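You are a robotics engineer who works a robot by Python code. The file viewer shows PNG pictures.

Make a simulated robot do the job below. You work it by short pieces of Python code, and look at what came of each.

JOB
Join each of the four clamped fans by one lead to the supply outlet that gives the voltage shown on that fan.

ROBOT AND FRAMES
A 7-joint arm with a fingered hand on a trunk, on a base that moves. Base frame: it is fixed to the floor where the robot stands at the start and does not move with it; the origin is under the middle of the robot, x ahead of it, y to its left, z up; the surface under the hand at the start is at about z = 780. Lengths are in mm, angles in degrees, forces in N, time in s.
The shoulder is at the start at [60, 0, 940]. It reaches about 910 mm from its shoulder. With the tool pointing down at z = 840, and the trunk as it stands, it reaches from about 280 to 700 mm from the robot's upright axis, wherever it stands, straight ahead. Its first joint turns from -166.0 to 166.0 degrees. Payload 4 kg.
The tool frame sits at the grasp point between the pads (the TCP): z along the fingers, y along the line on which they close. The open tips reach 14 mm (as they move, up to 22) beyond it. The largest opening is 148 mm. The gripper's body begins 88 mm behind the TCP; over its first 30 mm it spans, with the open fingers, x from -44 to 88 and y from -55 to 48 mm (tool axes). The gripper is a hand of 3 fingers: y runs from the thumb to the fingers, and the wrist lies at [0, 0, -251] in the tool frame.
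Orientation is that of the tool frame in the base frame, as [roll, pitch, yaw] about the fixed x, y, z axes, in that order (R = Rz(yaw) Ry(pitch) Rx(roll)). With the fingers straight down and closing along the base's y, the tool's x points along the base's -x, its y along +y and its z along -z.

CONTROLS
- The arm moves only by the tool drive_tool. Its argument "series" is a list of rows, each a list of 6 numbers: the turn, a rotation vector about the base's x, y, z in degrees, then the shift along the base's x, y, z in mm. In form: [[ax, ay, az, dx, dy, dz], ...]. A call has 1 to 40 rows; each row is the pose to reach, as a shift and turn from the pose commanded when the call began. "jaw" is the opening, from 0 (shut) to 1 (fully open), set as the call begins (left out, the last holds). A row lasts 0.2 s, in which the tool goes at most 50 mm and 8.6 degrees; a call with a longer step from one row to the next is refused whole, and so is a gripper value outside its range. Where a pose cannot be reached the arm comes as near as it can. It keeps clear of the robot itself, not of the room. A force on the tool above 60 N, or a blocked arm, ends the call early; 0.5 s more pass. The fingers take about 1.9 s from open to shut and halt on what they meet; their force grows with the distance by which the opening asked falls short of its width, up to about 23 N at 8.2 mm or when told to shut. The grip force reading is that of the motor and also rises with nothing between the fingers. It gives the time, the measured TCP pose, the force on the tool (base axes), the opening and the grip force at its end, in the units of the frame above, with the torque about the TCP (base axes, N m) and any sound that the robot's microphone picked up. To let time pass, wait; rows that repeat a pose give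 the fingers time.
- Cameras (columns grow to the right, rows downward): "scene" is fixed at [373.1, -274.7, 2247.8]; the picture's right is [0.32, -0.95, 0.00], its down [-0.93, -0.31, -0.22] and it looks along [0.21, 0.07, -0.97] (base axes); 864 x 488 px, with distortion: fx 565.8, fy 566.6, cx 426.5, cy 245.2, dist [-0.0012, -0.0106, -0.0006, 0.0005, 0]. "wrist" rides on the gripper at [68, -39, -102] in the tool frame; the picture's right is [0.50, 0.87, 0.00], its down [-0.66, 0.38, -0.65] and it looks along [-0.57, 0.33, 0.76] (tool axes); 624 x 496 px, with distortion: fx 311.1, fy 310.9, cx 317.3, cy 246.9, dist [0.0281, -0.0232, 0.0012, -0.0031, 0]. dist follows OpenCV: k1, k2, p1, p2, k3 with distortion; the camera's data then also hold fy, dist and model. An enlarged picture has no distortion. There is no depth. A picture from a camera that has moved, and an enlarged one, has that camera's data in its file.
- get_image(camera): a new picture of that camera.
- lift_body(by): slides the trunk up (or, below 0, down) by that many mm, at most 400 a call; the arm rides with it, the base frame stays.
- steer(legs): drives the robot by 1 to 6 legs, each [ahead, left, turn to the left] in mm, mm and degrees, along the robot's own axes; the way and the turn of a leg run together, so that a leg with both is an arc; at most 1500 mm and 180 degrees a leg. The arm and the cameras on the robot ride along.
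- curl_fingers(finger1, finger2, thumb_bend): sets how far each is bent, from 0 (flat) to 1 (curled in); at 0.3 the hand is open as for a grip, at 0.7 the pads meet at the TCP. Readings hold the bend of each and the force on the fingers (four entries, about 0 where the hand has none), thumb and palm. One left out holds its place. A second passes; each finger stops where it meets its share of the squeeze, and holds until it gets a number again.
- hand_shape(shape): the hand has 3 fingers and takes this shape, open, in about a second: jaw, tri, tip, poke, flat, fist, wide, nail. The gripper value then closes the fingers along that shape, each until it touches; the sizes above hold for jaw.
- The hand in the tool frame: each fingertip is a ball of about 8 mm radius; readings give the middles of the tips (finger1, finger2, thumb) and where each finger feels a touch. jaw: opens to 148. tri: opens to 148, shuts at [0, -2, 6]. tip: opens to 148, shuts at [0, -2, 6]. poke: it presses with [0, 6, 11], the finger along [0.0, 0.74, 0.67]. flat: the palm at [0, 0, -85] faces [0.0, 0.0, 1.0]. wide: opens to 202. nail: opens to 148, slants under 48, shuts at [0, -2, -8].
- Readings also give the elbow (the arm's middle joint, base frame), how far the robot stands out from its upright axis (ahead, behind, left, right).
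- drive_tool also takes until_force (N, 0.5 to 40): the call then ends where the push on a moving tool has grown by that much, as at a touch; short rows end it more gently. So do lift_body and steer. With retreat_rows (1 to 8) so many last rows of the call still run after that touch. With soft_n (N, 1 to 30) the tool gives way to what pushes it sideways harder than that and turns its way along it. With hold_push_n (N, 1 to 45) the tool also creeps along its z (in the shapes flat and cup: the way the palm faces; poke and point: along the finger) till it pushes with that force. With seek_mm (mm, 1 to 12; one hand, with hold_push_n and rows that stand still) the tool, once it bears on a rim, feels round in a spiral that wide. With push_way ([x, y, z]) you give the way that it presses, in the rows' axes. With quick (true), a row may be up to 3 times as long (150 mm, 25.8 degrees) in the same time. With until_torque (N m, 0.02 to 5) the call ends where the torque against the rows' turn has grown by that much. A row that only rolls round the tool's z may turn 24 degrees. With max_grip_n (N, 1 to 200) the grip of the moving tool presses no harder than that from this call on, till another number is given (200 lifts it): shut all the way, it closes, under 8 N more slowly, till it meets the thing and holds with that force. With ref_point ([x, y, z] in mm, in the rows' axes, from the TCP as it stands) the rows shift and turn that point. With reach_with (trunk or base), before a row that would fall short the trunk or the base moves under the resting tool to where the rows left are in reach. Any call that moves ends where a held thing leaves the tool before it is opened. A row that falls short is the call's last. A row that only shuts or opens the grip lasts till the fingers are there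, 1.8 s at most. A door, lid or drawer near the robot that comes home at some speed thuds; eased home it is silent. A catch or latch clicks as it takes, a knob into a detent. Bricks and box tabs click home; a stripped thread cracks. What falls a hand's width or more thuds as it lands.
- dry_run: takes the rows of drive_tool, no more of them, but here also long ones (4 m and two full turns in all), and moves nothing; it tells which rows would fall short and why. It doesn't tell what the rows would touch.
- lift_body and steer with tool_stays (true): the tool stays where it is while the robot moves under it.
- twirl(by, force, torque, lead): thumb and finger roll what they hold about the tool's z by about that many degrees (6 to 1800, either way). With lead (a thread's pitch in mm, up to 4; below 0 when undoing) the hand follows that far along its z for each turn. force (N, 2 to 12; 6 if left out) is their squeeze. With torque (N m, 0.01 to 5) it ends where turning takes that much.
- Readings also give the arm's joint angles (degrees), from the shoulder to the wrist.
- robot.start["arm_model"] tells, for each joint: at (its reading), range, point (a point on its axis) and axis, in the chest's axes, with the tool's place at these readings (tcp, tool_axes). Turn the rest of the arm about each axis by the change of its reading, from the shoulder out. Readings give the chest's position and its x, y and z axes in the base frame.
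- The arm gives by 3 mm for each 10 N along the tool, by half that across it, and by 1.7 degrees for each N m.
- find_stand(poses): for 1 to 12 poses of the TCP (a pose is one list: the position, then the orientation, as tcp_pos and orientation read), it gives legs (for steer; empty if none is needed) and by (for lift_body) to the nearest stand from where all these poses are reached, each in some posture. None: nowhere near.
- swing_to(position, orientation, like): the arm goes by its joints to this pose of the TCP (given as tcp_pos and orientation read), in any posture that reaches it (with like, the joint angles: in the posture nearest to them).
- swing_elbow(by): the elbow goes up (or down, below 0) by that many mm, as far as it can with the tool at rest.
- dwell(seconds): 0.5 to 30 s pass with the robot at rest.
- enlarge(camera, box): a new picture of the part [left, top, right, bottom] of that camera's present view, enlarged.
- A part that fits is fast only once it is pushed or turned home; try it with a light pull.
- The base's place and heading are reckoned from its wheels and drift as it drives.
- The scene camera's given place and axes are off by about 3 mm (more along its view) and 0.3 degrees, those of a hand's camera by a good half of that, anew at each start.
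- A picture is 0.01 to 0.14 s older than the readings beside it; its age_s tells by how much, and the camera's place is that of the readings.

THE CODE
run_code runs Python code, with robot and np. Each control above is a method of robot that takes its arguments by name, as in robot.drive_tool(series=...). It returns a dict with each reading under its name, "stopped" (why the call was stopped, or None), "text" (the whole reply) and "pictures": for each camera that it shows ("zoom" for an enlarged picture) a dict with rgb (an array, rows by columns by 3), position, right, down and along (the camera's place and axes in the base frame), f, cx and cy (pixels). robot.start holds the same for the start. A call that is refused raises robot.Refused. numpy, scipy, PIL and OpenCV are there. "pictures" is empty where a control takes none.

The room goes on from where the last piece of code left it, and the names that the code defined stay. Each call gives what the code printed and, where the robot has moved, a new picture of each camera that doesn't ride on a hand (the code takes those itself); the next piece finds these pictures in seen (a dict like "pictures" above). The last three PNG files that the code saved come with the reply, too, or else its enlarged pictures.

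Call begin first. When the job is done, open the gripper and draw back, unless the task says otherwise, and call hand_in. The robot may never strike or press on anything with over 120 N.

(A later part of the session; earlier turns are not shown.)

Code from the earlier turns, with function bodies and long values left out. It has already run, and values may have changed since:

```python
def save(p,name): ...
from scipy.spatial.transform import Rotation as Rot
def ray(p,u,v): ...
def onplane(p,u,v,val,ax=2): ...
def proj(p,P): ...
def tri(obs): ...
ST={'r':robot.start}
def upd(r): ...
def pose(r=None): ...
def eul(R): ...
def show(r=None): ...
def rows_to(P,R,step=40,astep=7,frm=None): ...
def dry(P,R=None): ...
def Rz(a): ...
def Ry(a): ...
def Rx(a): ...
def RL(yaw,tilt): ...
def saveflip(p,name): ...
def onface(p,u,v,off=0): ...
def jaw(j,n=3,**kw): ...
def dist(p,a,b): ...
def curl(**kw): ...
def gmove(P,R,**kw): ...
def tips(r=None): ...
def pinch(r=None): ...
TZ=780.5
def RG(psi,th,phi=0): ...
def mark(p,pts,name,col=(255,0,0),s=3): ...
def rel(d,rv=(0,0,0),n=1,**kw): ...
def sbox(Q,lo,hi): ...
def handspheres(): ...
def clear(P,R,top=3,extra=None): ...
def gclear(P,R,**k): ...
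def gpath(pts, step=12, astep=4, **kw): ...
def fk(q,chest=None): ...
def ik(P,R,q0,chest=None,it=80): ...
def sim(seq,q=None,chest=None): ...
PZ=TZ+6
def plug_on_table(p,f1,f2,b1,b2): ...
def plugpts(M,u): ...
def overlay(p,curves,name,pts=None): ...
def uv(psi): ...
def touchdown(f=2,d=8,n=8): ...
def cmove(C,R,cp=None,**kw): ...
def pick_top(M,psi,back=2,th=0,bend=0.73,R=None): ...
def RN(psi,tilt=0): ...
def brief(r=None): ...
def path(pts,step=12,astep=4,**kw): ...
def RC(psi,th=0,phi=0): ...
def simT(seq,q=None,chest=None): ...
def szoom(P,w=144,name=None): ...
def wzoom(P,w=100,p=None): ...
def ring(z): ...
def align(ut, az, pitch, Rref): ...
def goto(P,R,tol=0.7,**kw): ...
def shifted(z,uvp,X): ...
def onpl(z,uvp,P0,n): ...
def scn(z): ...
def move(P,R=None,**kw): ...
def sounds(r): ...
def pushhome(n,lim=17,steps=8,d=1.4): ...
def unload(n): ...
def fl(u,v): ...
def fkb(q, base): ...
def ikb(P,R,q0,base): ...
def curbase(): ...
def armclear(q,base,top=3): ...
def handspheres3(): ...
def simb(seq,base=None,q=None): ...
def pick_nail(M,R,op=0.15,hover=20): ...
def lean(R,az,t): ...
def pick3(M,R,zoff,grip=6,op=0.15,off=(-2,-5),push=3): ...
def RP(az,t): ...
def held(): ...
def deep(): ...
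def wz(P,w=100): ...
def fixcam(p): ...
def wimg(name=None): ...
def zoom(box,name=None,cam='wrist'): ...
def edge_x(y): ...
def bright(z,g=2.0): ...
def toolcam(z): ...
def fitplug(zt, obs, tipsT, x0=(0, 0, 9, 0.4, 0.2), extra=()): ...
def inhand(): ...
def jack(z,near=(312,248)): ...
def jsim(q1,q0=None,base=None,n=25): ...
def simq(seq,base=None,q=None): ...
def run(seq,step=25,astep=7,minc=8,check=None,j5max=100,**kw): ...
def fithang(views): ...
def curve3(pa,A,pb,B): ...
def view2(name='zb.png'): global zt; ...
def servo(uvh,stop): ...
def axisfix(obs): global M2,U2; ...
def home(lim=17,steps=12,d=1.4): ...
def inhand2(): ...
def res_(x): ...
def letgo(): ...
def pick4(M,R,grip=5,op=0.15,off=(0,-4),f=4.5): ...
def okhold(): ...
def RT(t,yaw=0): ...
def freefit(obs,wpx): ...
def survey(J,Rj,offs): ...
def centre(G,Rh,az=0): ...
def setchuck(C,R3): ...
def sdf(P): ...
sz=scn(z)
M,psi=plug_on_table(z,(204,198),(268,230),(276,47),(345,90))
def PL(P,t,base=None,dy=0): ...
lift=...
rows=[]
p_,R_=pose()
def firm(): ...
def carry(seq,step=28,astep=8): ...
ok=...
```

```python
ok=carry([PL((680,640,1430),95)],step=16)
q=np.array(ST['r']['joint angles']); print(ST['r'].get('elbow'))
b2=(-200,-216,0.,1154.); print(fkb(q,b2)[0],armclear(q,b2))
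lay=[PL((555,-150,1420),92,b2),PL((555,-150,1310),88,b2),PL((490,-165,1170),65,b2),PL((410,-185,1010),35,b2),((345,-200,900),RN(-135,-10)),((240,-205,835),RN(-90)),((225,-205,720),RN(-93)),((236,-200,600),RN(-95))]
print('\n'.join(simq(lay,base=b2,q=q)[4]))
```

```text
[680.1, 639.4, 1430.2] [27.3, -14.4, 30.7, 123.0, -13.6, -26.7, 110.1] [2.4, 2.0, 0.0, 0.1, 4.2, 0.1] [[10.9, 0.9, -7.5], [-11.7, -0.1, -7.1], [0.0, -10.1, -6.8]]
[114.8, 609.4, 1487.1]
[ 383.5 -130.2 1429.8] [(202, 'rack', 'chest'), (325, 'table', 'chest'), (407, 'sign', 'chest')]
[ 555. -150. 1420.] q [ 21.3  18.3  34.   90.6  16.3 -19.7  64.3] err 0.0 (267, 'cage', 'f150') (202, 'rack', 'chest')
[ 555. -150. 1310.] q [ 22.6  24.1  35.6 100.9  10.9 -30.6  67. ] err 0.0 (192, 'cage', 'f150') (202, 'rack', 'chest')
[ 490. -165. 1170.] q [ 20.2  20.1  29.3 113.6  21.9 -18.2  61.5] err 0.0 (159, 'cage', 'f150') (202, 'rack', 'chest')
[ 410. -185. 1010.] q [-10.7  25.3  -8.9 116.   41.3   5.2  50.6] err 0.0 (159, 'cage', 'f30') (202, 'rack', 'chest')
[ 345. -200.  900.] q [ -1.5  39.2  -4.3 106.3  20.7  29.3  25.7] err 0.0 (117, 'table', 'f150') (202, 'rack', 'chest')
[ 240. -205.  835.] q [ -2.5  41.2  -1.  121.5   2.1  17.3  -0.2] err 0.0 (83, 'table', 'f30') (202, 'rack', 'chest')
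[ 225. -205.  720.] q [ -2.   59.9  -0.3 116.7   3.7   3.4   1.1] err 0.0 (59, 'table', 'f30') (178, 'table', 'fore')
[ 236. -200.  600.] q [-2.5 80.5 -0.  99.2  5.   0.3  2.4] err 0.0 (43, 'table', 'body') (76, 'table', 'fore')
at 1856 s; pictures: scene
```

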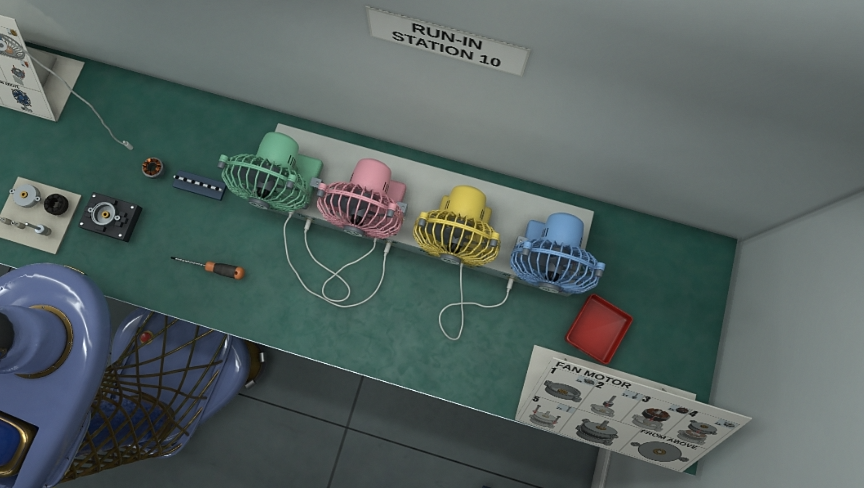

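```python
r=upd(robot.steer(legs=[[-150,-130,1.5],[-143,-655,0]])); print(curbase(),r['stopped'],r['tcp_pos'],r['finger forces'],r.get('touch'),r['time_s'])
z=zoom([230,150,430,310],'z.png')
```

```text
(-202.6, -207.4, -0.7, 1155.3) None [382.3, -128.5, 1431.0] [2.5, 2.1, 0.0, 0.1, 4.4, 0.1] [[11.9, 0.4, -6.7], [-11.2, -0.1, -6.6], [-0.3, -11.3, -6.8]] 1865.1
at 1866 s; pictures: scene, z.png
```

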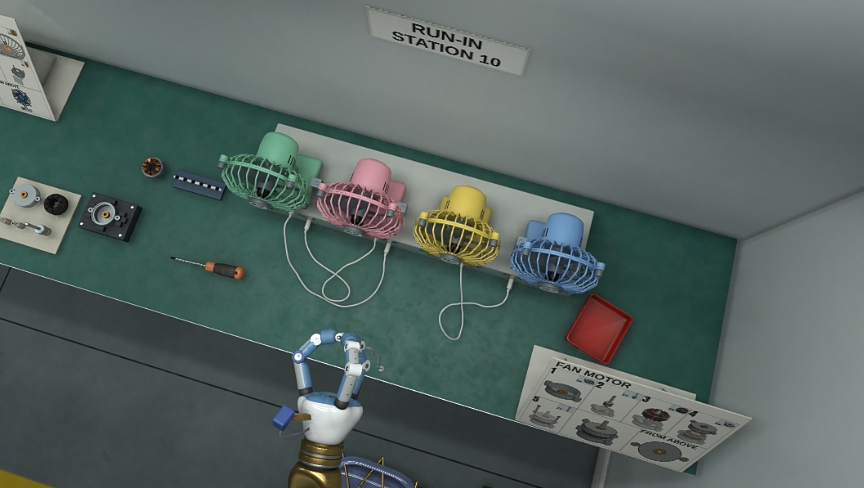

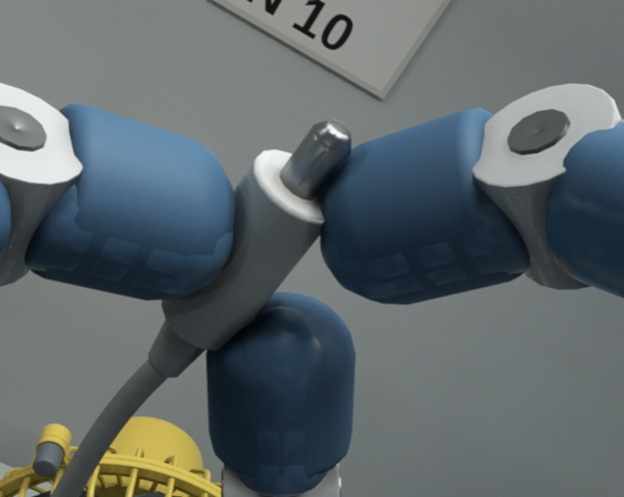

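```python
b2=curbase()
ok=carry([PL((560,-135,1400),92)],step=14)
upd(robot.dwell(seconds=1.0))
if ok: ok=carry([PL((560,-135,1345),90),PL((535,-140,1290),86),PL((480,-155,1170),68),PL((410,-175,1020),42)],step=20)
z=szoom(np.array([480,-180,785.]),w=240,name='sz.png')
```

```text
[561.3, -135.7, 1400.4] [18.4, 20.4, 32.0, 91.5, 12.3, -22.4, 67.6] [2.5, 1.9, 0.1, 0.0, 4.3, 0.1] [[12.4, 1.0, -7.1], [-12.3, 0.8, -7.1], [0.6, -9.7, -6.8]]
[559.2, -134.1, 1346.4] [18.0, 22.6, 32.0, 96.7, 12.1, -27.6, 67.8] [2.5, 1.9, 0.0, 0.1, 4.2, 0.0] [[12.1, 0.7, -6.8], [-12.4, -0.1, -6.6], [0.0, -10.4, -6.5]]
[533.4, -140.5, 1288.8] [20.9, 21.9, 33.3, 106.4, 8.1, -32.3, 71.3] [2.3, 1.8, 0.0, 0.0, 4.2, 0.1] [[11.7, 1.5, -6.7], [-11.9, 0.8, -7.1], [-0.1, -10.3, -7.7]]
[481.8, -154.9, 1171.2] [20.3, 20.1, 30.0, 116.8, 14.7, -23.8, 68.4] [2.5, 1.9, 0.0, 0.0, 4.1, 0.1] [[11.9, 0.8, -6.8], [-11.9, 0.3, -7.0], [0.5, -9.7, -7.7]]
[409.2, -173.7, 1018.6] [6.7, 24.3, 12.7, 121.2, 31.6, -8.3, 55.7] [2.4, 2.0, 0.0, 0.0, 4.0, 0.0] [[12.0, 1.2, -6.6], [-12.3, 0.2, -6.1], [-0.1, -10.0, -6.8]]
at 1880 s; pictures: scene, sz.png
```

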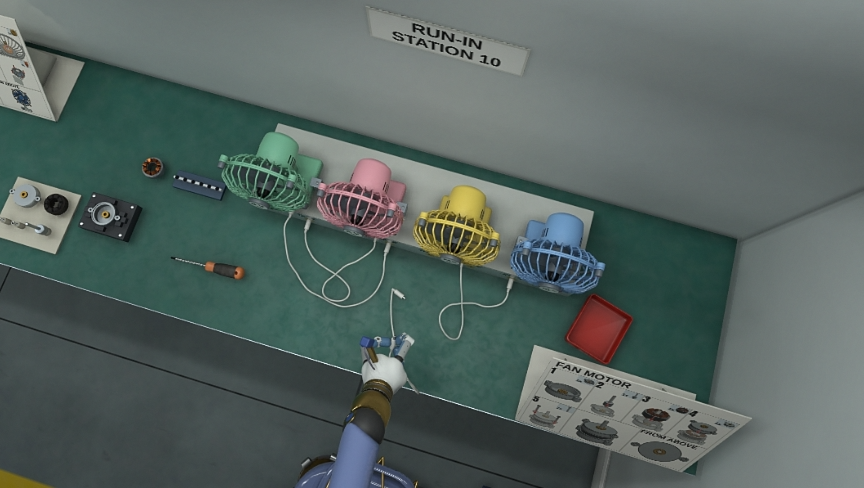

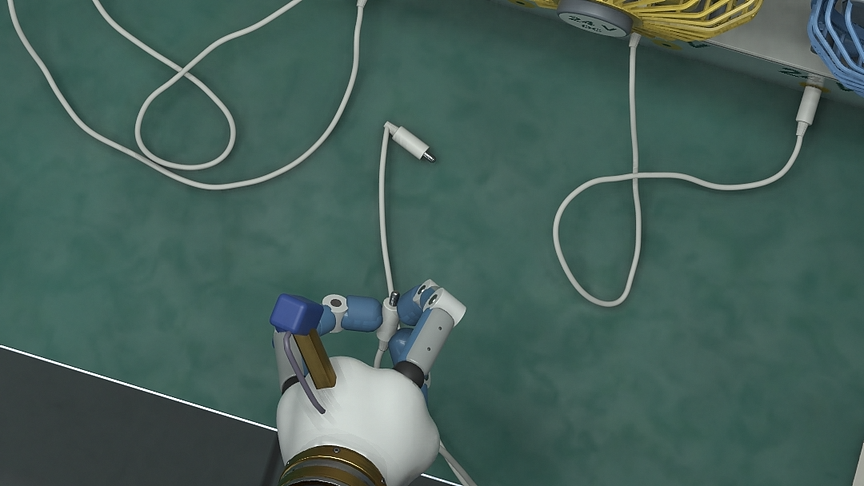

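```python
seq=[((335,-215,980),RN(-150,-25)),((255,-265,900),RN(-105,-5))]
print('\n'.join(simq(seq)[4]))
ok=carry(seq,step=20)
z=szoom(np.array([430,-220,785.]),w=240,name='sz.png'); wimg('w.png')
```

```text
[ 335. -215.  980.] q [ 31.6  26.7  27.6 119.9  12.4  16.8  39.4] err 0.0 (191, 'table', 'f150') (210, 'rack', 'chest')
[ 255. -265.  900.] q [ 28.2  35.   21.  118.7 -14.4  28.6  16.2] err 0.0 (133, 'table', 'f30') (210, 'rack', 'chest')
[336.1, -216.3, 979.6] [29.8, 26.3, 25.5, 119.6, 13.9, 17.4, 38.0] [2.5, 1.9, 0.0, 0.0, 4.1, 0.1] [[12.7, 1.1, -6.4], [-12.0, -0.5, -6.2], [-0.5, -10.2, -7.4]]
[253.8, -264.8, 902.1] [26.8, 34.1, 19.2, 119.2, -11.7, 28.2, 14.0] [2.3, 1.7, 0.1, 0.0, 3.8, 0.0] [[12.1, 0.5, -7.3], [-11.3, 0.1, -5.4], [0.3, -10.3, -6.7]]
at 1884 s; pictures: scene, sz.png, w.png
```

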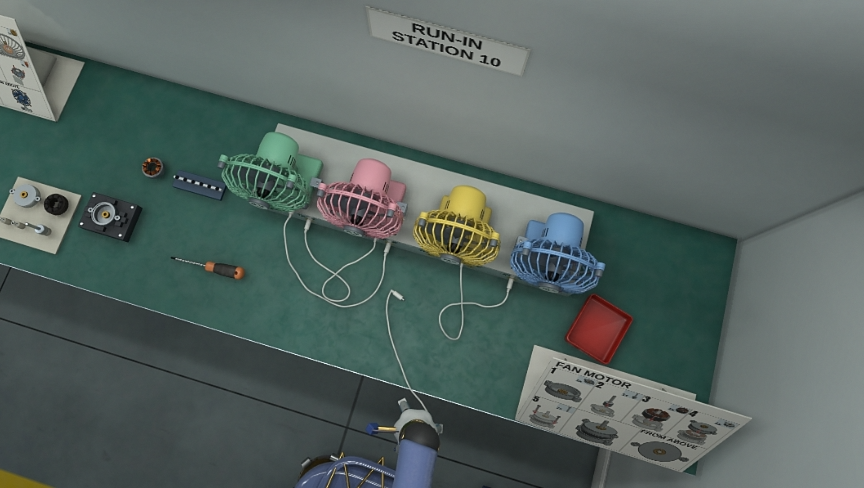

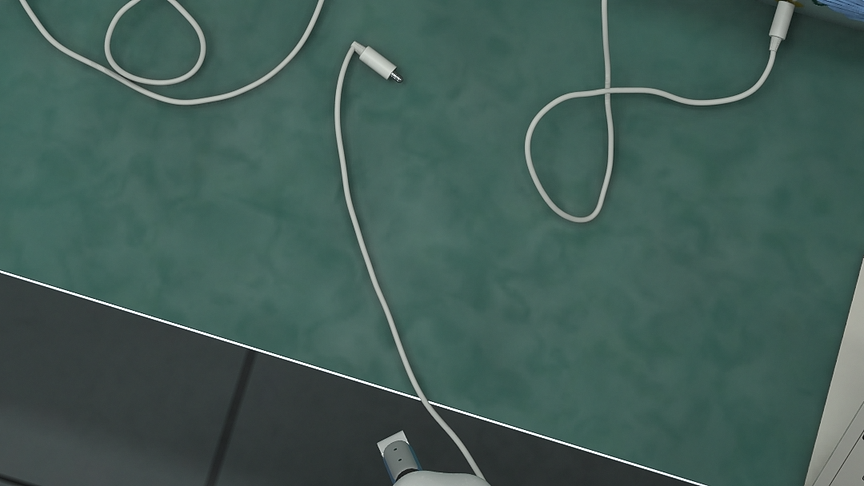

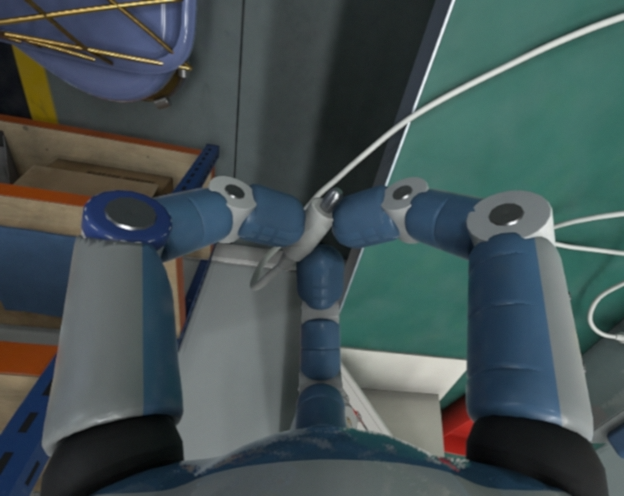

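```python
seq=[((238,-265,810),RN(-92)),((226,-255,700),RN(-93)),((238,-235,580),RN(-95))]
print('\n'.join(simq(seq)[4]))
ok=carry(seq,step=18)
wimg('w0.png')
if ok:
    jaw(0.3,4,max_grip_n=200); print(sounds(ST['r']))
    ok=run([((205,-235,650),RN(-95)),((190,-235,780),RN(-90))],step=20)
z=szoom(np.array([430,-220,785.]),w=240,name='sz.png')
```

```text
[ 238. -265.  810.] q [ 15.5  46.2   8.8 119.4 -23.7  16.   14.7] err 0.0 (75, 'table', 'f30') (210, 'rack', 'chest')
[ 226. -255.  700.] q [  8.   63.8   1.5 113.2 -24.1   3.3  19. ] err 0.0 (56, 'table', 'body') (161, 'table', 'fore')
[ 238. -235.  580.] q [  3.8  84.2   0.4  94.7 -21.5   1.2  22. ] err 0.0 (43, 'table', 'body') (64, 'table', 'fore')
[240.1, -263.9, 809.2] [15.3, 46.4, 8.6, 119.1, -23.0, 16.1, 14.1] [2.3, 1.7, 0.1, 0.0, 3.9, 0.0] [[12.3, -0.1, -7.0], [-11.9, 0.4, -5.7], [-0.1, -9.9, -7.0]]
[223.7, -256.0, 700.4] [8.4, 63.7, 1.5, 113.7, -22.7, 2.8, 17.2] [2.1, 2.0, 0.1, 0.0, 4.0, 0.0] [[12.1, 0.5, -6.7], [-10.0, -0.5, -5.6], [0.4, -10.0, -7.3]]
[239.3, -233.2, 579.6] [3.4, 84.5, 0.4, 94.0, -18.9, 2.0, 19.9] [1.7, 2.2, 0.0, 0.1, 3.6, 0.0] [[8.3, 0.7, -3.4], [-8.8, 1.1, -5.1], [-0.1, -9.1, -7.1]]
weak
at 1889 s; pictures: scene, w0.png, sz.png
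```

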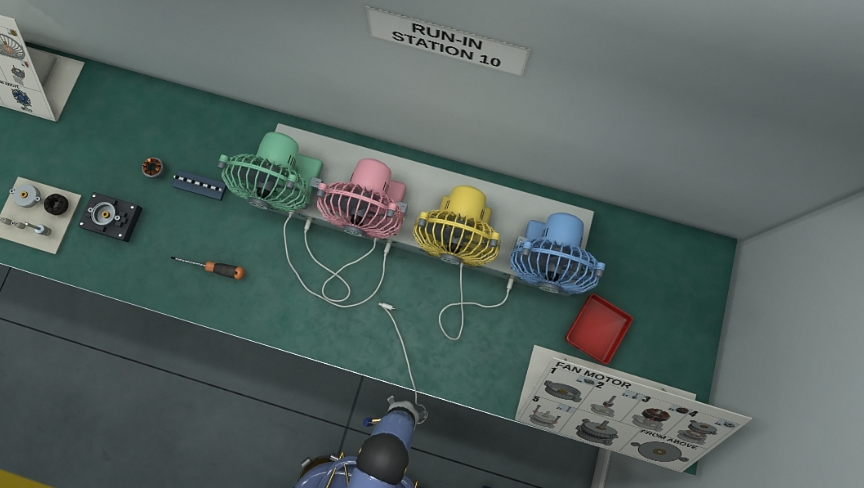

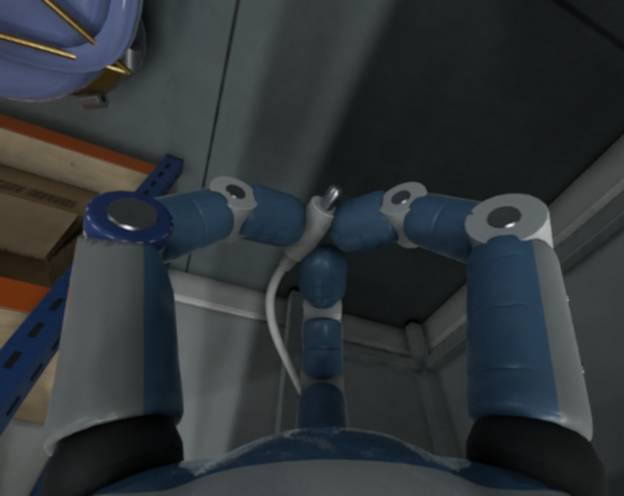

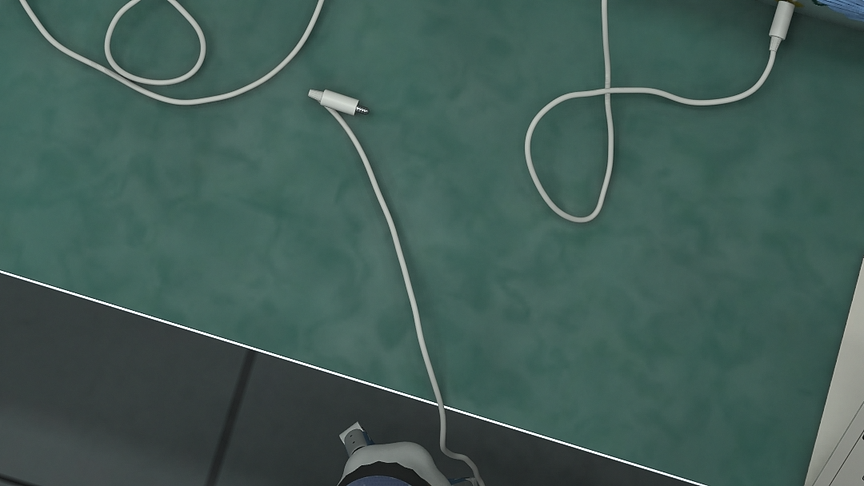

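```python
move((252,-240,565),RN(-95),quiet=True,step=8)
jaw(0.3,4,max_grip_n=200); print(sounds(ST['r']))
wimg('w0.png')
ok=run([((210,-235,600),RN(-95)),((195,-235,680),RN(-93)),((190,-235,790),RN(-90))],step=18)
z=szoom(np.array([430,-220,785.]),w=240,name='sz.png')
```

```text
[]
[210.3, -233.0, 599.2] [2.6, 80.3, -1.0, 103.5, -18.3, -4.3, 19.8] [0.0, 0.0, 0.0, 0.1, 0.0, 0.0] 
[194.8, -234.8, 680.8] [2.7, 66.4, -1.3, 117.2, -19.0, -3.5, 18.2] [0.0, 0.1, 0.1, 0.1, 0.0, 0.0] 
[189.5, -236.5, 790.8] [6.0, 46.6, 2.1, 128.8, -20.6, 4.7, 15.3] [0.0, 0.0, 0.0, 0.0, 0.1, 0.0]
at 1899 s; pictures: scene, w0.png, sz.png
```

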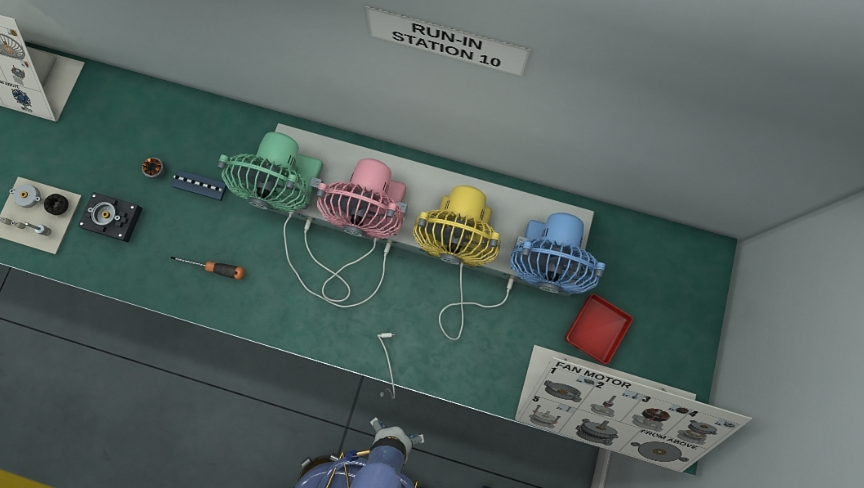

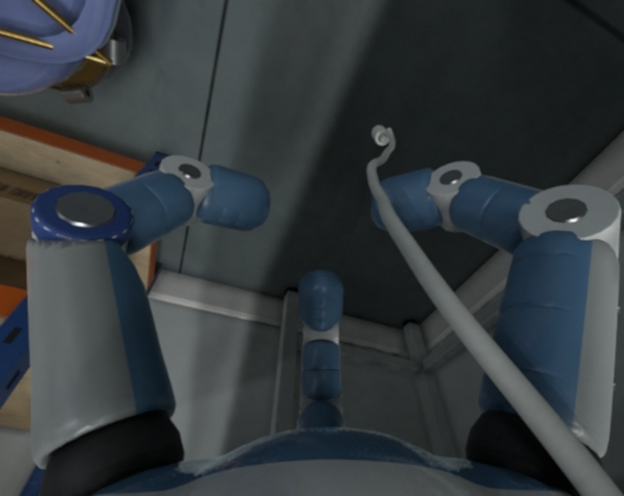

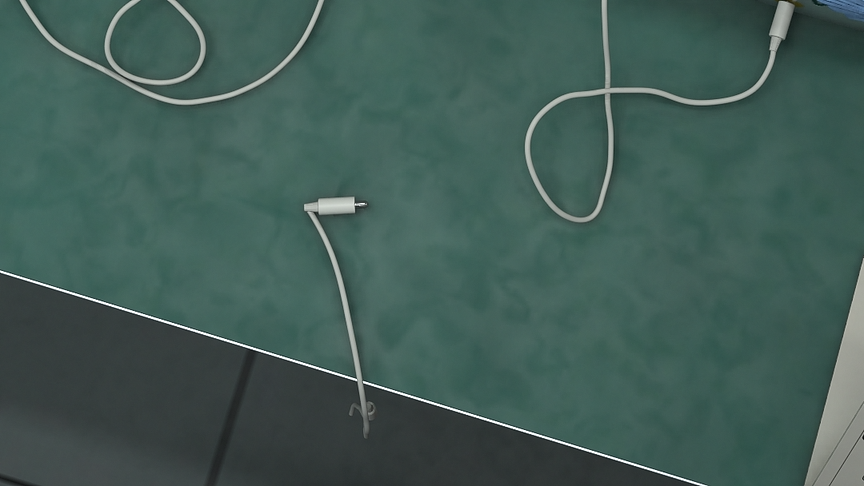

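```python
z_old=z
z=szoom(np.array([430,-220,785.]),w=240,name='sz.png')
def cen(z):
    g=z['rgb'].astype(float).min(2); m=g[150:300,280:400]>150; ys,xs=np.nonzero(m); return xs.mean()+280,ys.mean()+150,m.sum()
print(cen(z_old),cen(z)); print(robot.get_image(camera='wrist')['time_s'])
sz=scn(z); print(onplane(sz,336,205,PZ),onplane(sz,363,381,TZ),onplane(z,336,205,PZ),onplane(z,363,381,TZ))
```

```text
(np.float64(331.73091976516633), np.float64(224.41487279843443), np.int64(1022)) (np.float64(331.41193737769083), np.float64(224.41585127201566), np.int64(1022))
Traceback (most recent call last):
  File "code289", line 5, in <module>
    print(cen(z_old),cen(z)); print(robot.get_image(camera='wrist')['time_s'])
                                    ~~~~~~~~~~~~~~~~~~~~~~~~~~~~~~~^^^^^^^^^^
KeyError: 'time_s'
at 1903 s; pictures: sz.png
```

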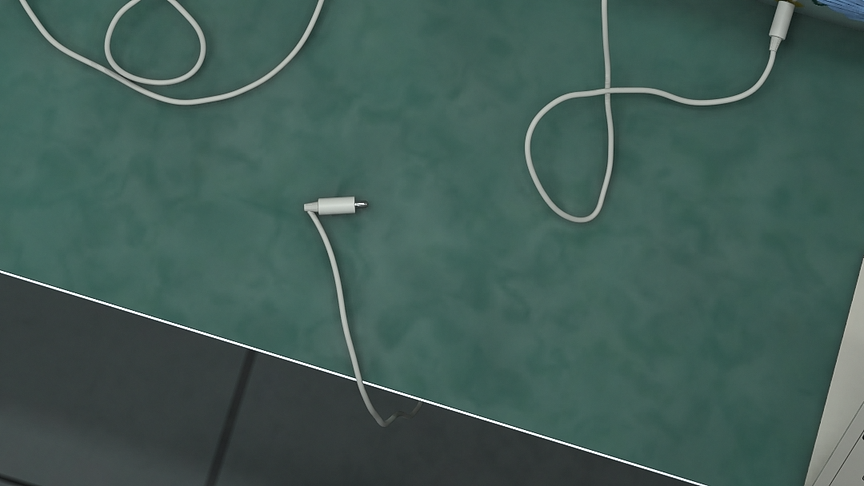

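```python
sz=scn(z); M0=onplane(sz,336,205,PZ); print(M0,onplane(sz,363,381,TZ))
M0=M0+[0,18,0]
jaw(0.14,1,max_grip_n=200)
ok=run([((200,-230,880),RN(-85)),((330,-170,880),RN(-75)),(M0+[0,0,55],RN(-71))],step=28,astep=8)
upd(robot.dwell(seconds=0.5)); z=wzoom(M0,w=190); save(z,'z.png'); wimg('w.png')
```

```text
[ 434.7 -150.2  786.5] [ 325.8 -207.8  780.5]
[199.0, -228.2, 878.1] [14.3, 31.8, 12.9, 130.6, -20.8, 19.5, 10.7] [0.0, 0.0, 0.0, 0.0, 0.1, 0.0] 
[331.2, -170.5, 881.9] [9.4, 45.0, 19.0, 101.5, -21.9, 36.9, 6.0] [0.0, 0.0, 0.1, 0.1, 0.0, 0.0] 
[436.4, -133.3, 840.7] [2.3, 64.3, 18.8, 68.6, -22.1, 50.5, 1.4] [0.1, 0.0, 0.0, 0.2, 0.0, 0.0]
at 1915 s; pictures: scene, z.png, w.png
```

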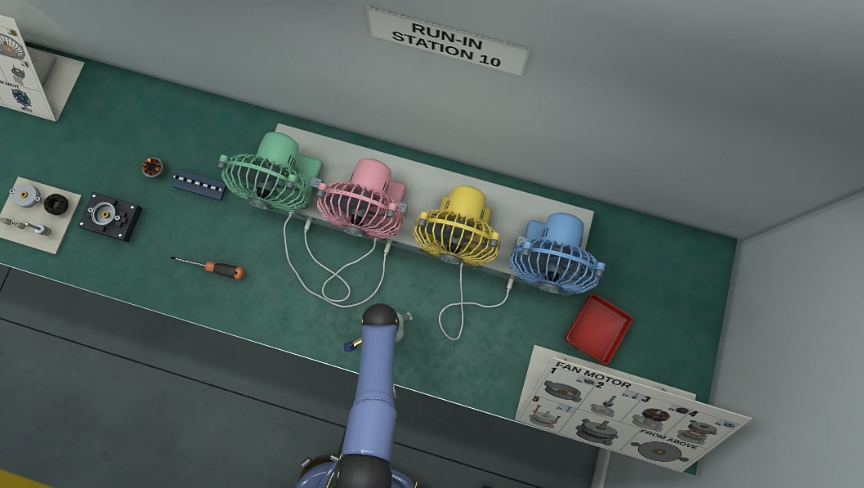

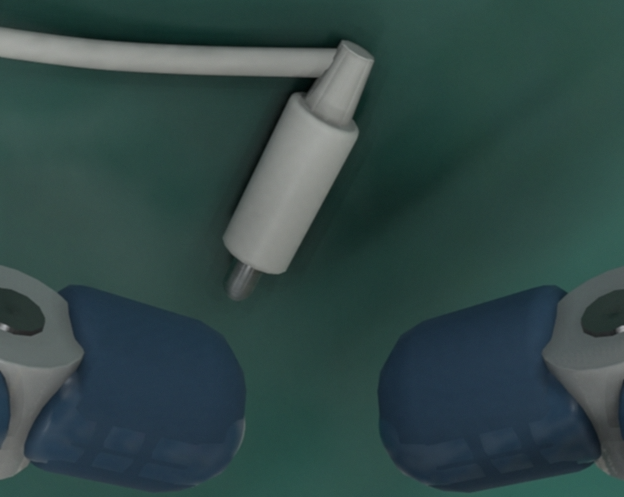

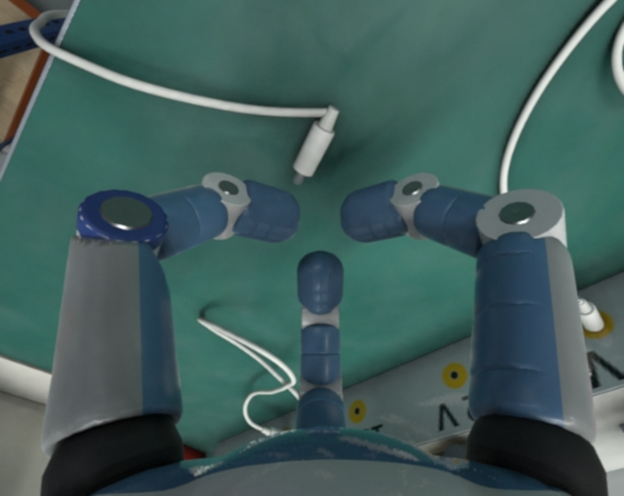

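```python
M,psi=plug_on_table(z,(224,241),(288,268),(291,98),(358,131))
seq=[(M+[25,0,14],RN(psi+25)),(np.r_[M[0]+70,M[1],800],Ry(-10)@RN(-10)),(np.r_[555,M[1]+5,798],Ry(-17)@RN(5))]
print('\n'.join(simq(seq)[4])); print(seq[-1][1][:,2])
ok=pick4(M,RN(psi),op=0.135,off=(1.0,-4),f=3.5); print(ok,deep())
```

```text
mid [ 424.8 -128.1  786.5] psi -66.7 len 25.8
[ 449.8 -128.1  800.5] q [  3.5  72.7  24.1  60.6 -29.5  52.2 -25.8] err 0.0 (22, 'table', 'f150') (150, 'cage', 'fore')
[ 494.8 -128.1  800. ] q [  4.9  74.2  27.5  59.6 -39.6  44.2 -51.8] err 0.0 (18, 'table', 'f30') (148, 'cage', 'fore')
[ 555.  -123.1  798. ] q [  2.3  82.5  30.6  42.9 -43.5  45.2 -69.6] err 0.0 (12, 'table', 'f30') (119, 'cage', 'fore')
[ 0.3  0.  -1. ]
[427.9, -125.9, 779.5] F [0.2, 0.6, 0.6] w 19.9 tips [[15.9, 8.9, -8.1], [-15.8, 9.1, -8.4], [0.1, -17.9, -8.1]] ff [0.0, 0.1, 0.0, 0.1, 0.0, 0.0] touch None STOP:stopped in row 8: the force on the tool changed by as much as was asked; the commanded pose now lies on the row's line, as far along as the tool got
[428.4, -126.4, 779.4] F [-0.7, -0.5, 2.8] w 12.5 tips [[11.0, 8.1, -7.5], [-9.7, 7.1, -8.7], [0.2, -14.1, -7.9]] ff [5.5, 3.5, 0.0, 0.1, 8.3, 0.0] touch [[7.4, 2.6, -8.2], [-9.1, 1.2, -8.1], [-1.6, -9.2, -5.6]] 
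[428.7, -127.9, 790.4] F [-0.9, 0.4, 0.4] w 12.1 tips [[11.0, 8.1, -7.5], [-9.7, 7.1, -8.7], [-0.3, -14.9, -8.0]] ff [4.9, 3.2, 0.0, 0.0, 6.1, 0.1] touch [[9.2, 3.2, -7.8], [-8.9, 0.8, -6.4], [-1.4, -8.9, -6.8]] 
True True
at 1926 s; pictures: scene, g.png
```

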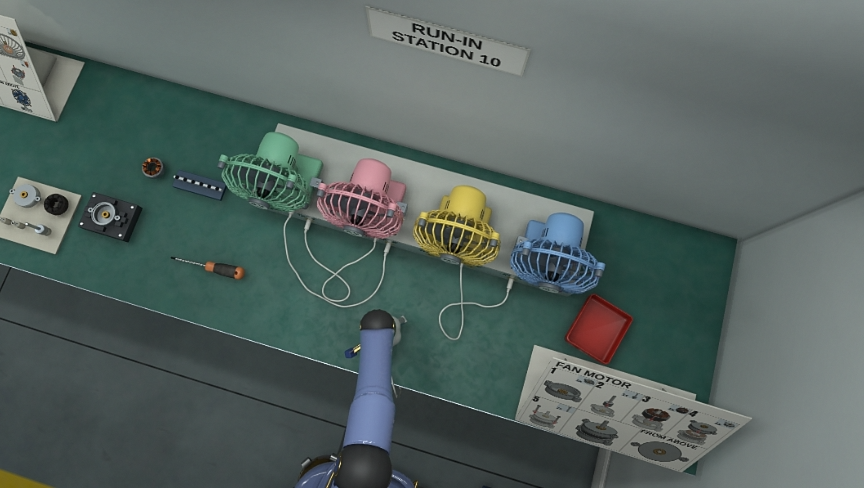

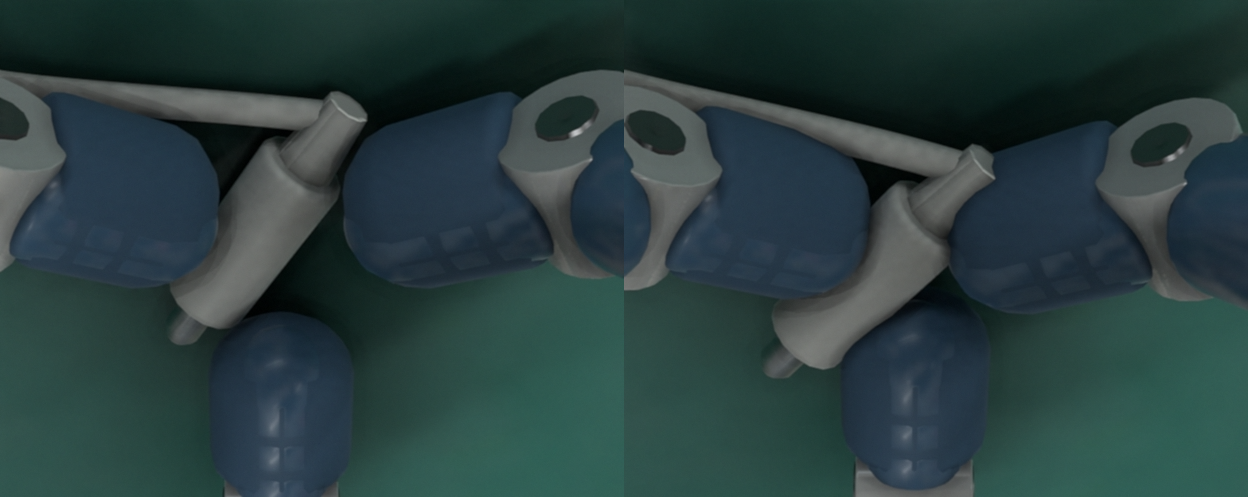

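```python
seq=[(np.r_[450,-130,793],RN(-45)),(np.r_[495,-135,795],Ry(-9)@RN(-15)),(np.r_[550,-135,797],Ry(-17)@RN(5))]
ok=carry(seq,step=6,astep=4); print(ST['r']['wrist_force'])
z=zoom([230,150,430,310],'z.png')
if ok:
    rel([0,0,-9],n=4,until_force=2); brief()
    jaw(0.16,3,max_grip_n=200)
    rel([-8,0,30],n=3)
    run([((480,-140,880),RN(-20)),((300,-190,900),RN(-30))],step=25,astep=8)
z=szoom(np.array([430,-220,785.]),w=240,name='sz.png')
```

```text
[448.6, -128.4, 791.9] [2.7, 72.9, 22.4, 61.1, -28.4, 50.9, -22.6] [4.6, 3.2, 0.1, 0.1, 6.3, 0.0] [[7.7, 2.0, -8.1], [-9.5, 0.9, -5.6], [-1.6, -9.3, -7.6]]
[494.9, -136.1, 795.9] [4.5, 75.0, 26.0, 57.7, -36.8, 45.5, -49.4] [4.6, 3.2, 0.0, 0.1, 6.2, 0.1] [[8.7, 3.0, -8.2], [-8.7, 0.8, -5.8], [-0.3, -9.5, -7.0]]
[549.9, -134.7, 796.6] [3.9, 80.4, 28.8, 47.4, -41.9, 42.6, -69.7] [4.4, 3.2, 0.0, 0.0, 6.1, 0.1] [[7.8, 3.0, -7.6], [-9.2, 1.8, -5.8], [-1.0, -8.9, -6.6]]
[-0.4, 0.1, 1.2]
[549.3, -134.4, 787.8] F [-0.4, -0.5, -0.7] w 11.9 tips [[9.9, 8.4, -8.0], [-9.7, 7.1, -8.7], [-0.3, -14.9, -8.0]] ff [4.5, 3.3, 0.0, 0.0, 6.0, 0.0] touch [[8.3, 3.3, -7.6], [-9.8, 0.4, -6.4], [-0.7, -9.9, -6.4]] 
[481.7, -140.6, 879.4] [4.8, 70.4, 28.6, 50.7, -29.7, 64.8, -51.6] [0.0, 0.0, 0.0, 0.0, 0.0, 0.0] 
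[296.9, -189.6, 899.0] [18.0, 40.5, 26.7, 109.9, -30.1, 36.4, -32.6] [0.1, 0.0, 0.0, 0.1, 0.0, 0.0]
at 1942 s; pictures: scene, z.png, sz.png
```

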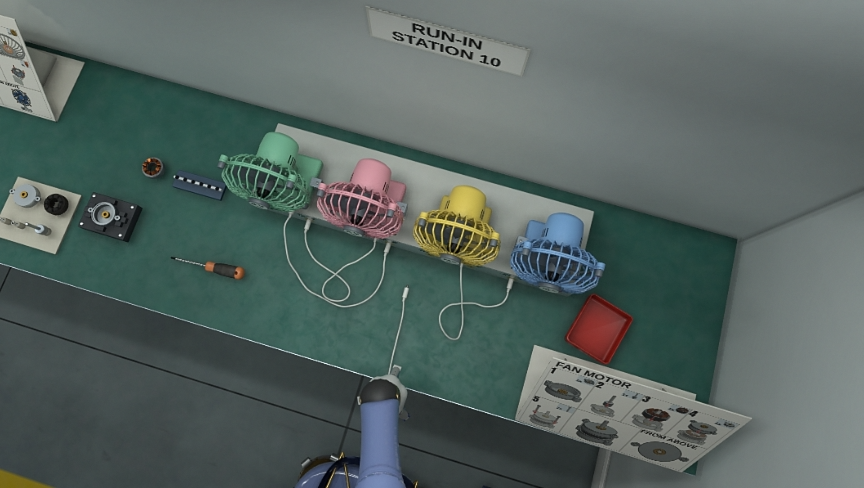

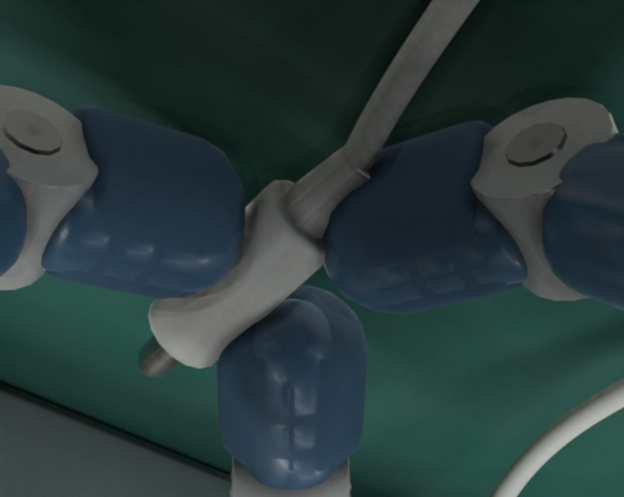

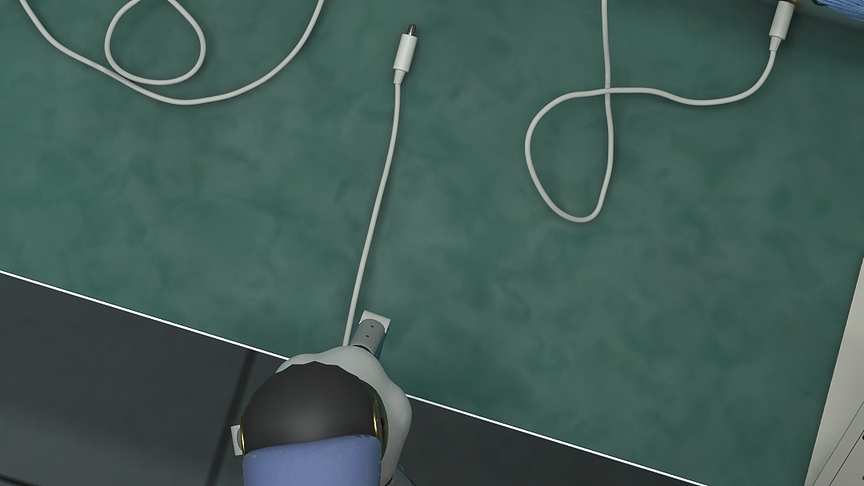

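```python
OD=np.array([-8,21,0.])
r=upd(robot.hand_shape(shape='tri')); jaw(0.28,1,max_grip_n=200)
seq=[((205,-170,880),RN(10)),((190,-150,780),RC(180,-18))]
print(eul(RC(180,0)) if False else '', '\n'.join(simq(seq)[4]))
ok=run(seq,step=25,astep=8)
if ok:
    r=upd(robot.lift_body(by=-150)); print(curbase(),r['joint angles'],r['tcp_pos'])
    upd(robot.dwell(seconds=0.5)); p1=wimg('w0.png')
zs=szoom(np.array([430,-220,785.]),w=240,name='sz.png')
```

```text
[ 205. -170.  880.] q [ 20.9  36.4  31.6 128.7 -44.9  26.1 -53.4] err 0.0 (116, 'table', 'f150') (208, 'rack', 'chest')
[ 190. -150.  780.] q [-51.6  61.3 -36.3 139.6 -35.9 -37.3 -51.3] err 0.0 (104, 'table', 'f150') (208, 'rack', 'chest')
[206.0, -170.2, 881.2] [22.2, 36.3, 33.1, 128.9, -45.6, 26.7, -53.1] [0.1, 0.0, 0.0, 0.0, 0.1, 0.1] 
[190.6, -149.9, 780.8] [-50.6, 60.6, -35.4, 139.5, -35.3, -36.5, -52.3] [0.0, 0.1, 0.0, 0.0, 0.0, 0.0] 
(-202.4, -207.5, -0.7, 1006.9) [-51.0, 60.9, -35.8, 139.4, -35.8, -36.8, -51.6] [192.0, -150.2, 629.7]
at 1952 s; pictures: scene, w0.png, sz.png
```

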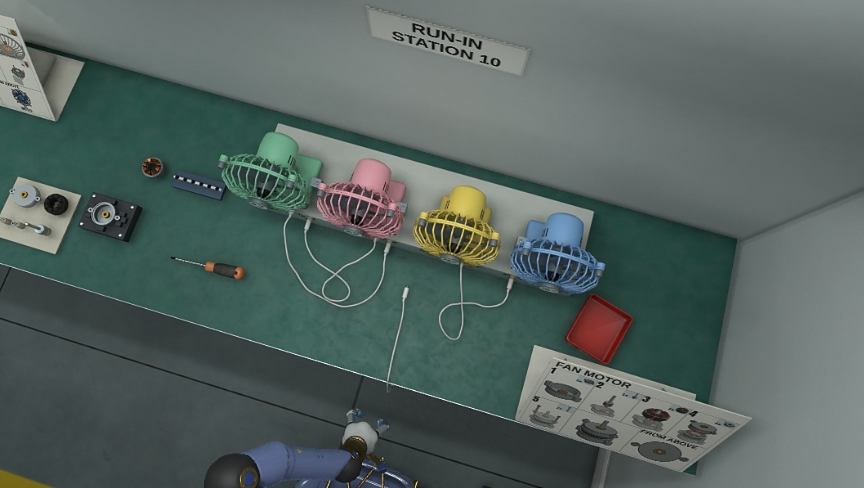

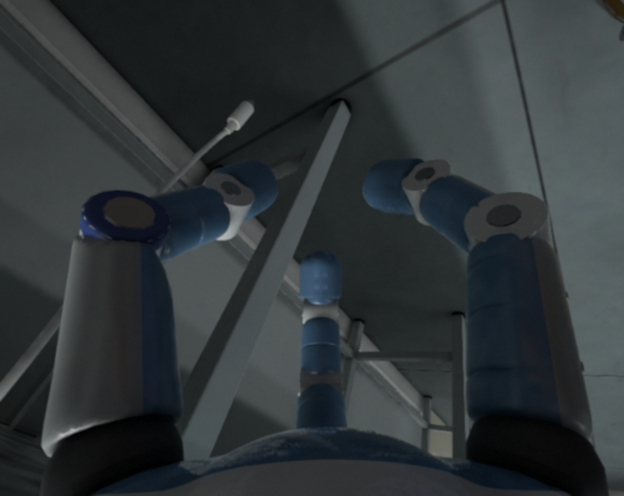

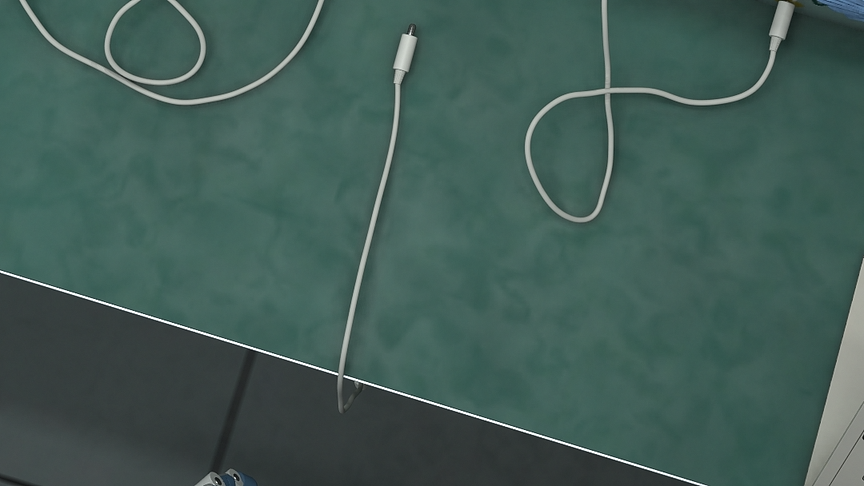

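```python
print(ST['r']['elbow'])
Mh=onplane(p1,240,117,465); print(Mh, onplane(p1,240,117,490))
Rh=RC(180,-29)
print('\n'.join(simq([(Mh+[-80,35,50],Rh),(Mh+[-45,-15,5],Rh)])[4]))
run([(Mh+[-80,35,50],Rh)],step=20); print(ST['r']['elbow'])
r=upd(robot.swing_elbow(by=80)); print(r['joint angles'],r['elbow'],r['tcp_pos'],r['stopped'])
upd(robot.dwell(seconds=0.5)); pc=wimg('w.png')
```

```text
[70.0, 17.5, 1144.9]
[ 321.3 -167.3  465. ] [ 301.6 -172.2  490. ]
[ 241.3 -132.3  515. ] q [-55.9  87.2 -31.3 121.6  -9.7 -45.6 -54. ] err 0.0 (104, 'table', 'body') (156, 'table', 'fore')
[ 276.3 -182.3  470. ] q [-46.4  95.8 -33.6 110.6 -13.7 -47.  -53.9] err 0.0 (124, 'table', 'wrist') (128, 'table', 'fore')
[239.0, -130.7, 515.8] [-55.5, 86.6, -30.8, 122.0, -9.5, -45.5, -54.6] [0.0, 0.1, 0.1, 0.1, 0.0, 0.1] 
[70.3, 59.7, 994.5]
[-30.0, 76.9, -10.6, 121.9, 5.0, -44.3, -94.8] [153.2, -49.7, 1048.4] [239.0, -130.5, 515.8] None
at 1956 s; pictures: scene, w.png
```

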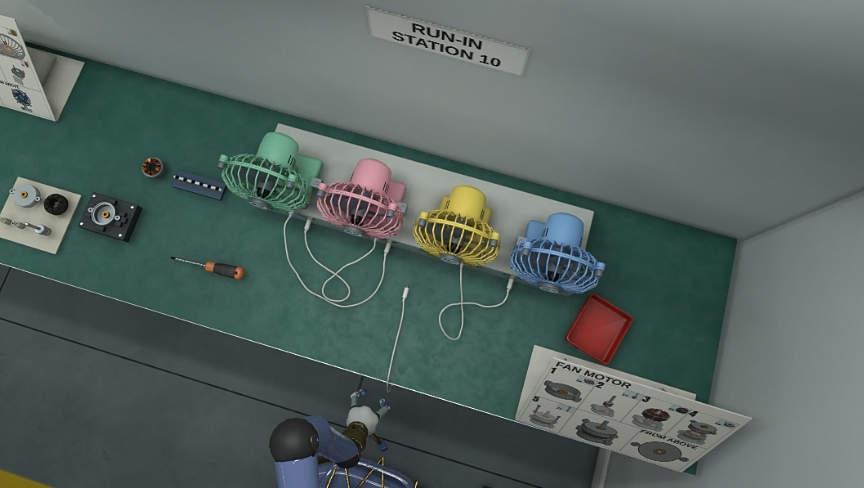

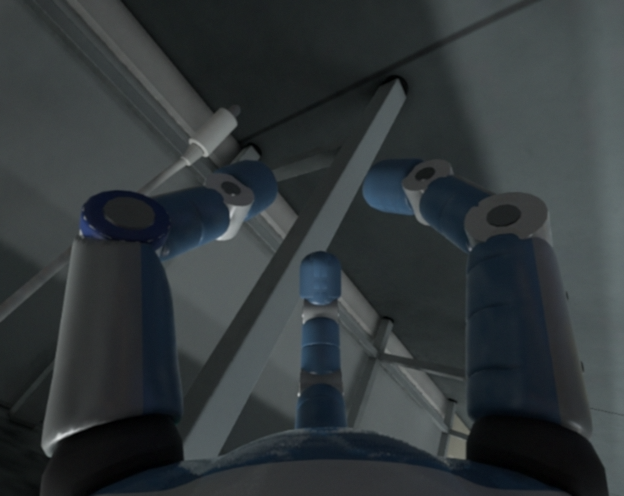

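```python
Mh,res=tri([(p1,240,117),(pc,214,132)]); print(Mh,res)
za=bright(wzoom(onplane(pc,214,132,Mh[2]),w=104,p=pc)); save(za,'za.png')
run([(Mh+[-45,-15,5],Rh)],step=14); upd(robot.dwell(seconds=1.0)); pb=wimg('w.png'); zb=bright(wzoom(Mh,w=124,p=pb)); save(zb,'zb.png')
```

```text
[ 315.3 -169.8  472.6] [0.9, 0.9]
[272.2, -186.3, 479.6] [-20.8, 85.1, -13.4, 111.2, -4.5, -43.5, -94.1] [0.0, 0.0, 0.0, 0.0, 0.0, 0.0]
at 1959 s; pictures: scene, za.png, w.png, zb.png
```

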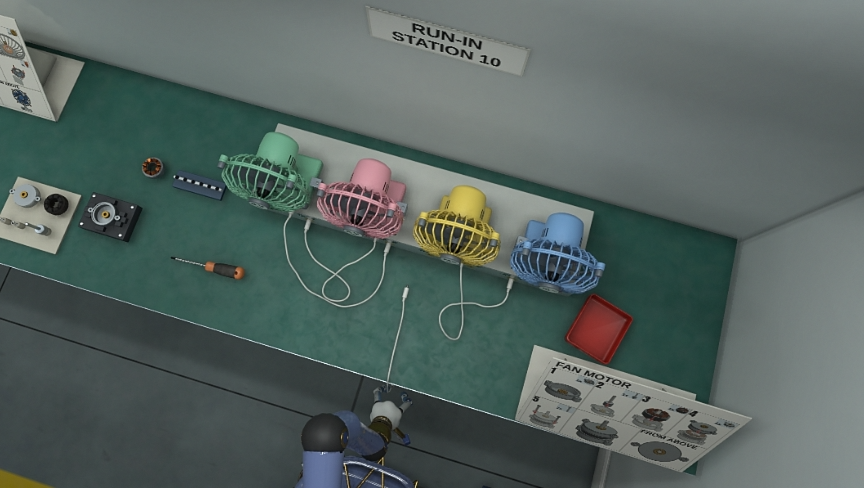

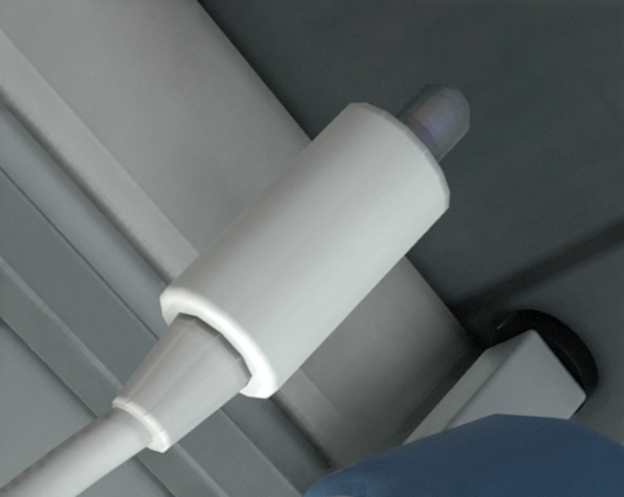

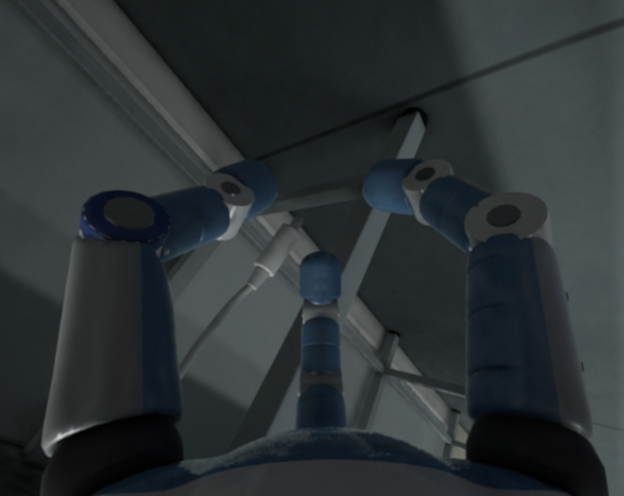

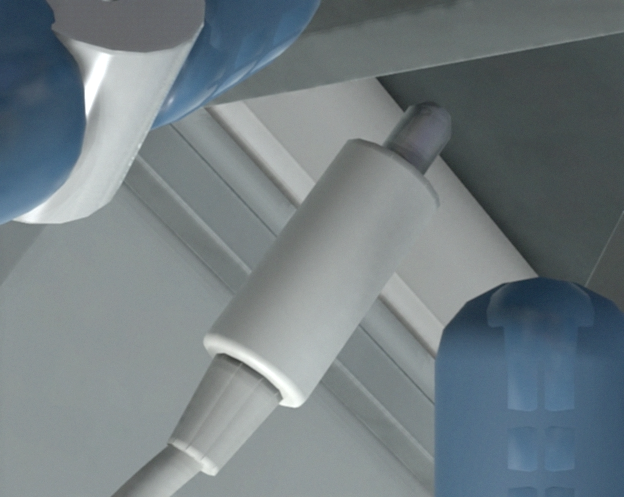

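```python
Mh,Uh=fithang([(za,[(-12.7,217,344),(-23,140,426),(19.5,441,112)]),(zb,[(-12.7,254,372),(-23,194,456),(19.5,426,125)])])
C3=curve3(pc,[(184,161),(160,180),(145,192),(75,245),(30,288),(3,315)],pb,[(252,285),(235,298),(215,322),(200,345),(185,370)]); print(C3-Mh)
for ps in (150,165,180,195,210):
    R=RC(ps,-28); print(ps,np.degrees(np.arccos(R[:,2]@Uh)).round(1),(R.T@Uh).round(2).tolist())
```

```text
M [ 308.  -172.1  477.8] u [-0.18, -0.06, -0.98] cost 2.6
[[  4.1   0.7  23.3]
 [ 10.5   0.4  37.2]
 [ 10.8  -0.3  47. ]
 [ 12.2  -1.6  75.5]
 [ -0.1  -6.   86.9]
 [-18.5 -12.5  92.2]]
150 35.9 [0.56, 0.16, 0.81]
165 37.3 [0.57, 0.21, 0.8]
180 38.3 [0.56, 0.26, 0.79]
195 38.7 [0.55, 0.3, 0.78]
210 38.5 [0.52, 0.34, 0.78]
at 1959 s; pictures: none, as the robot has not moved
```

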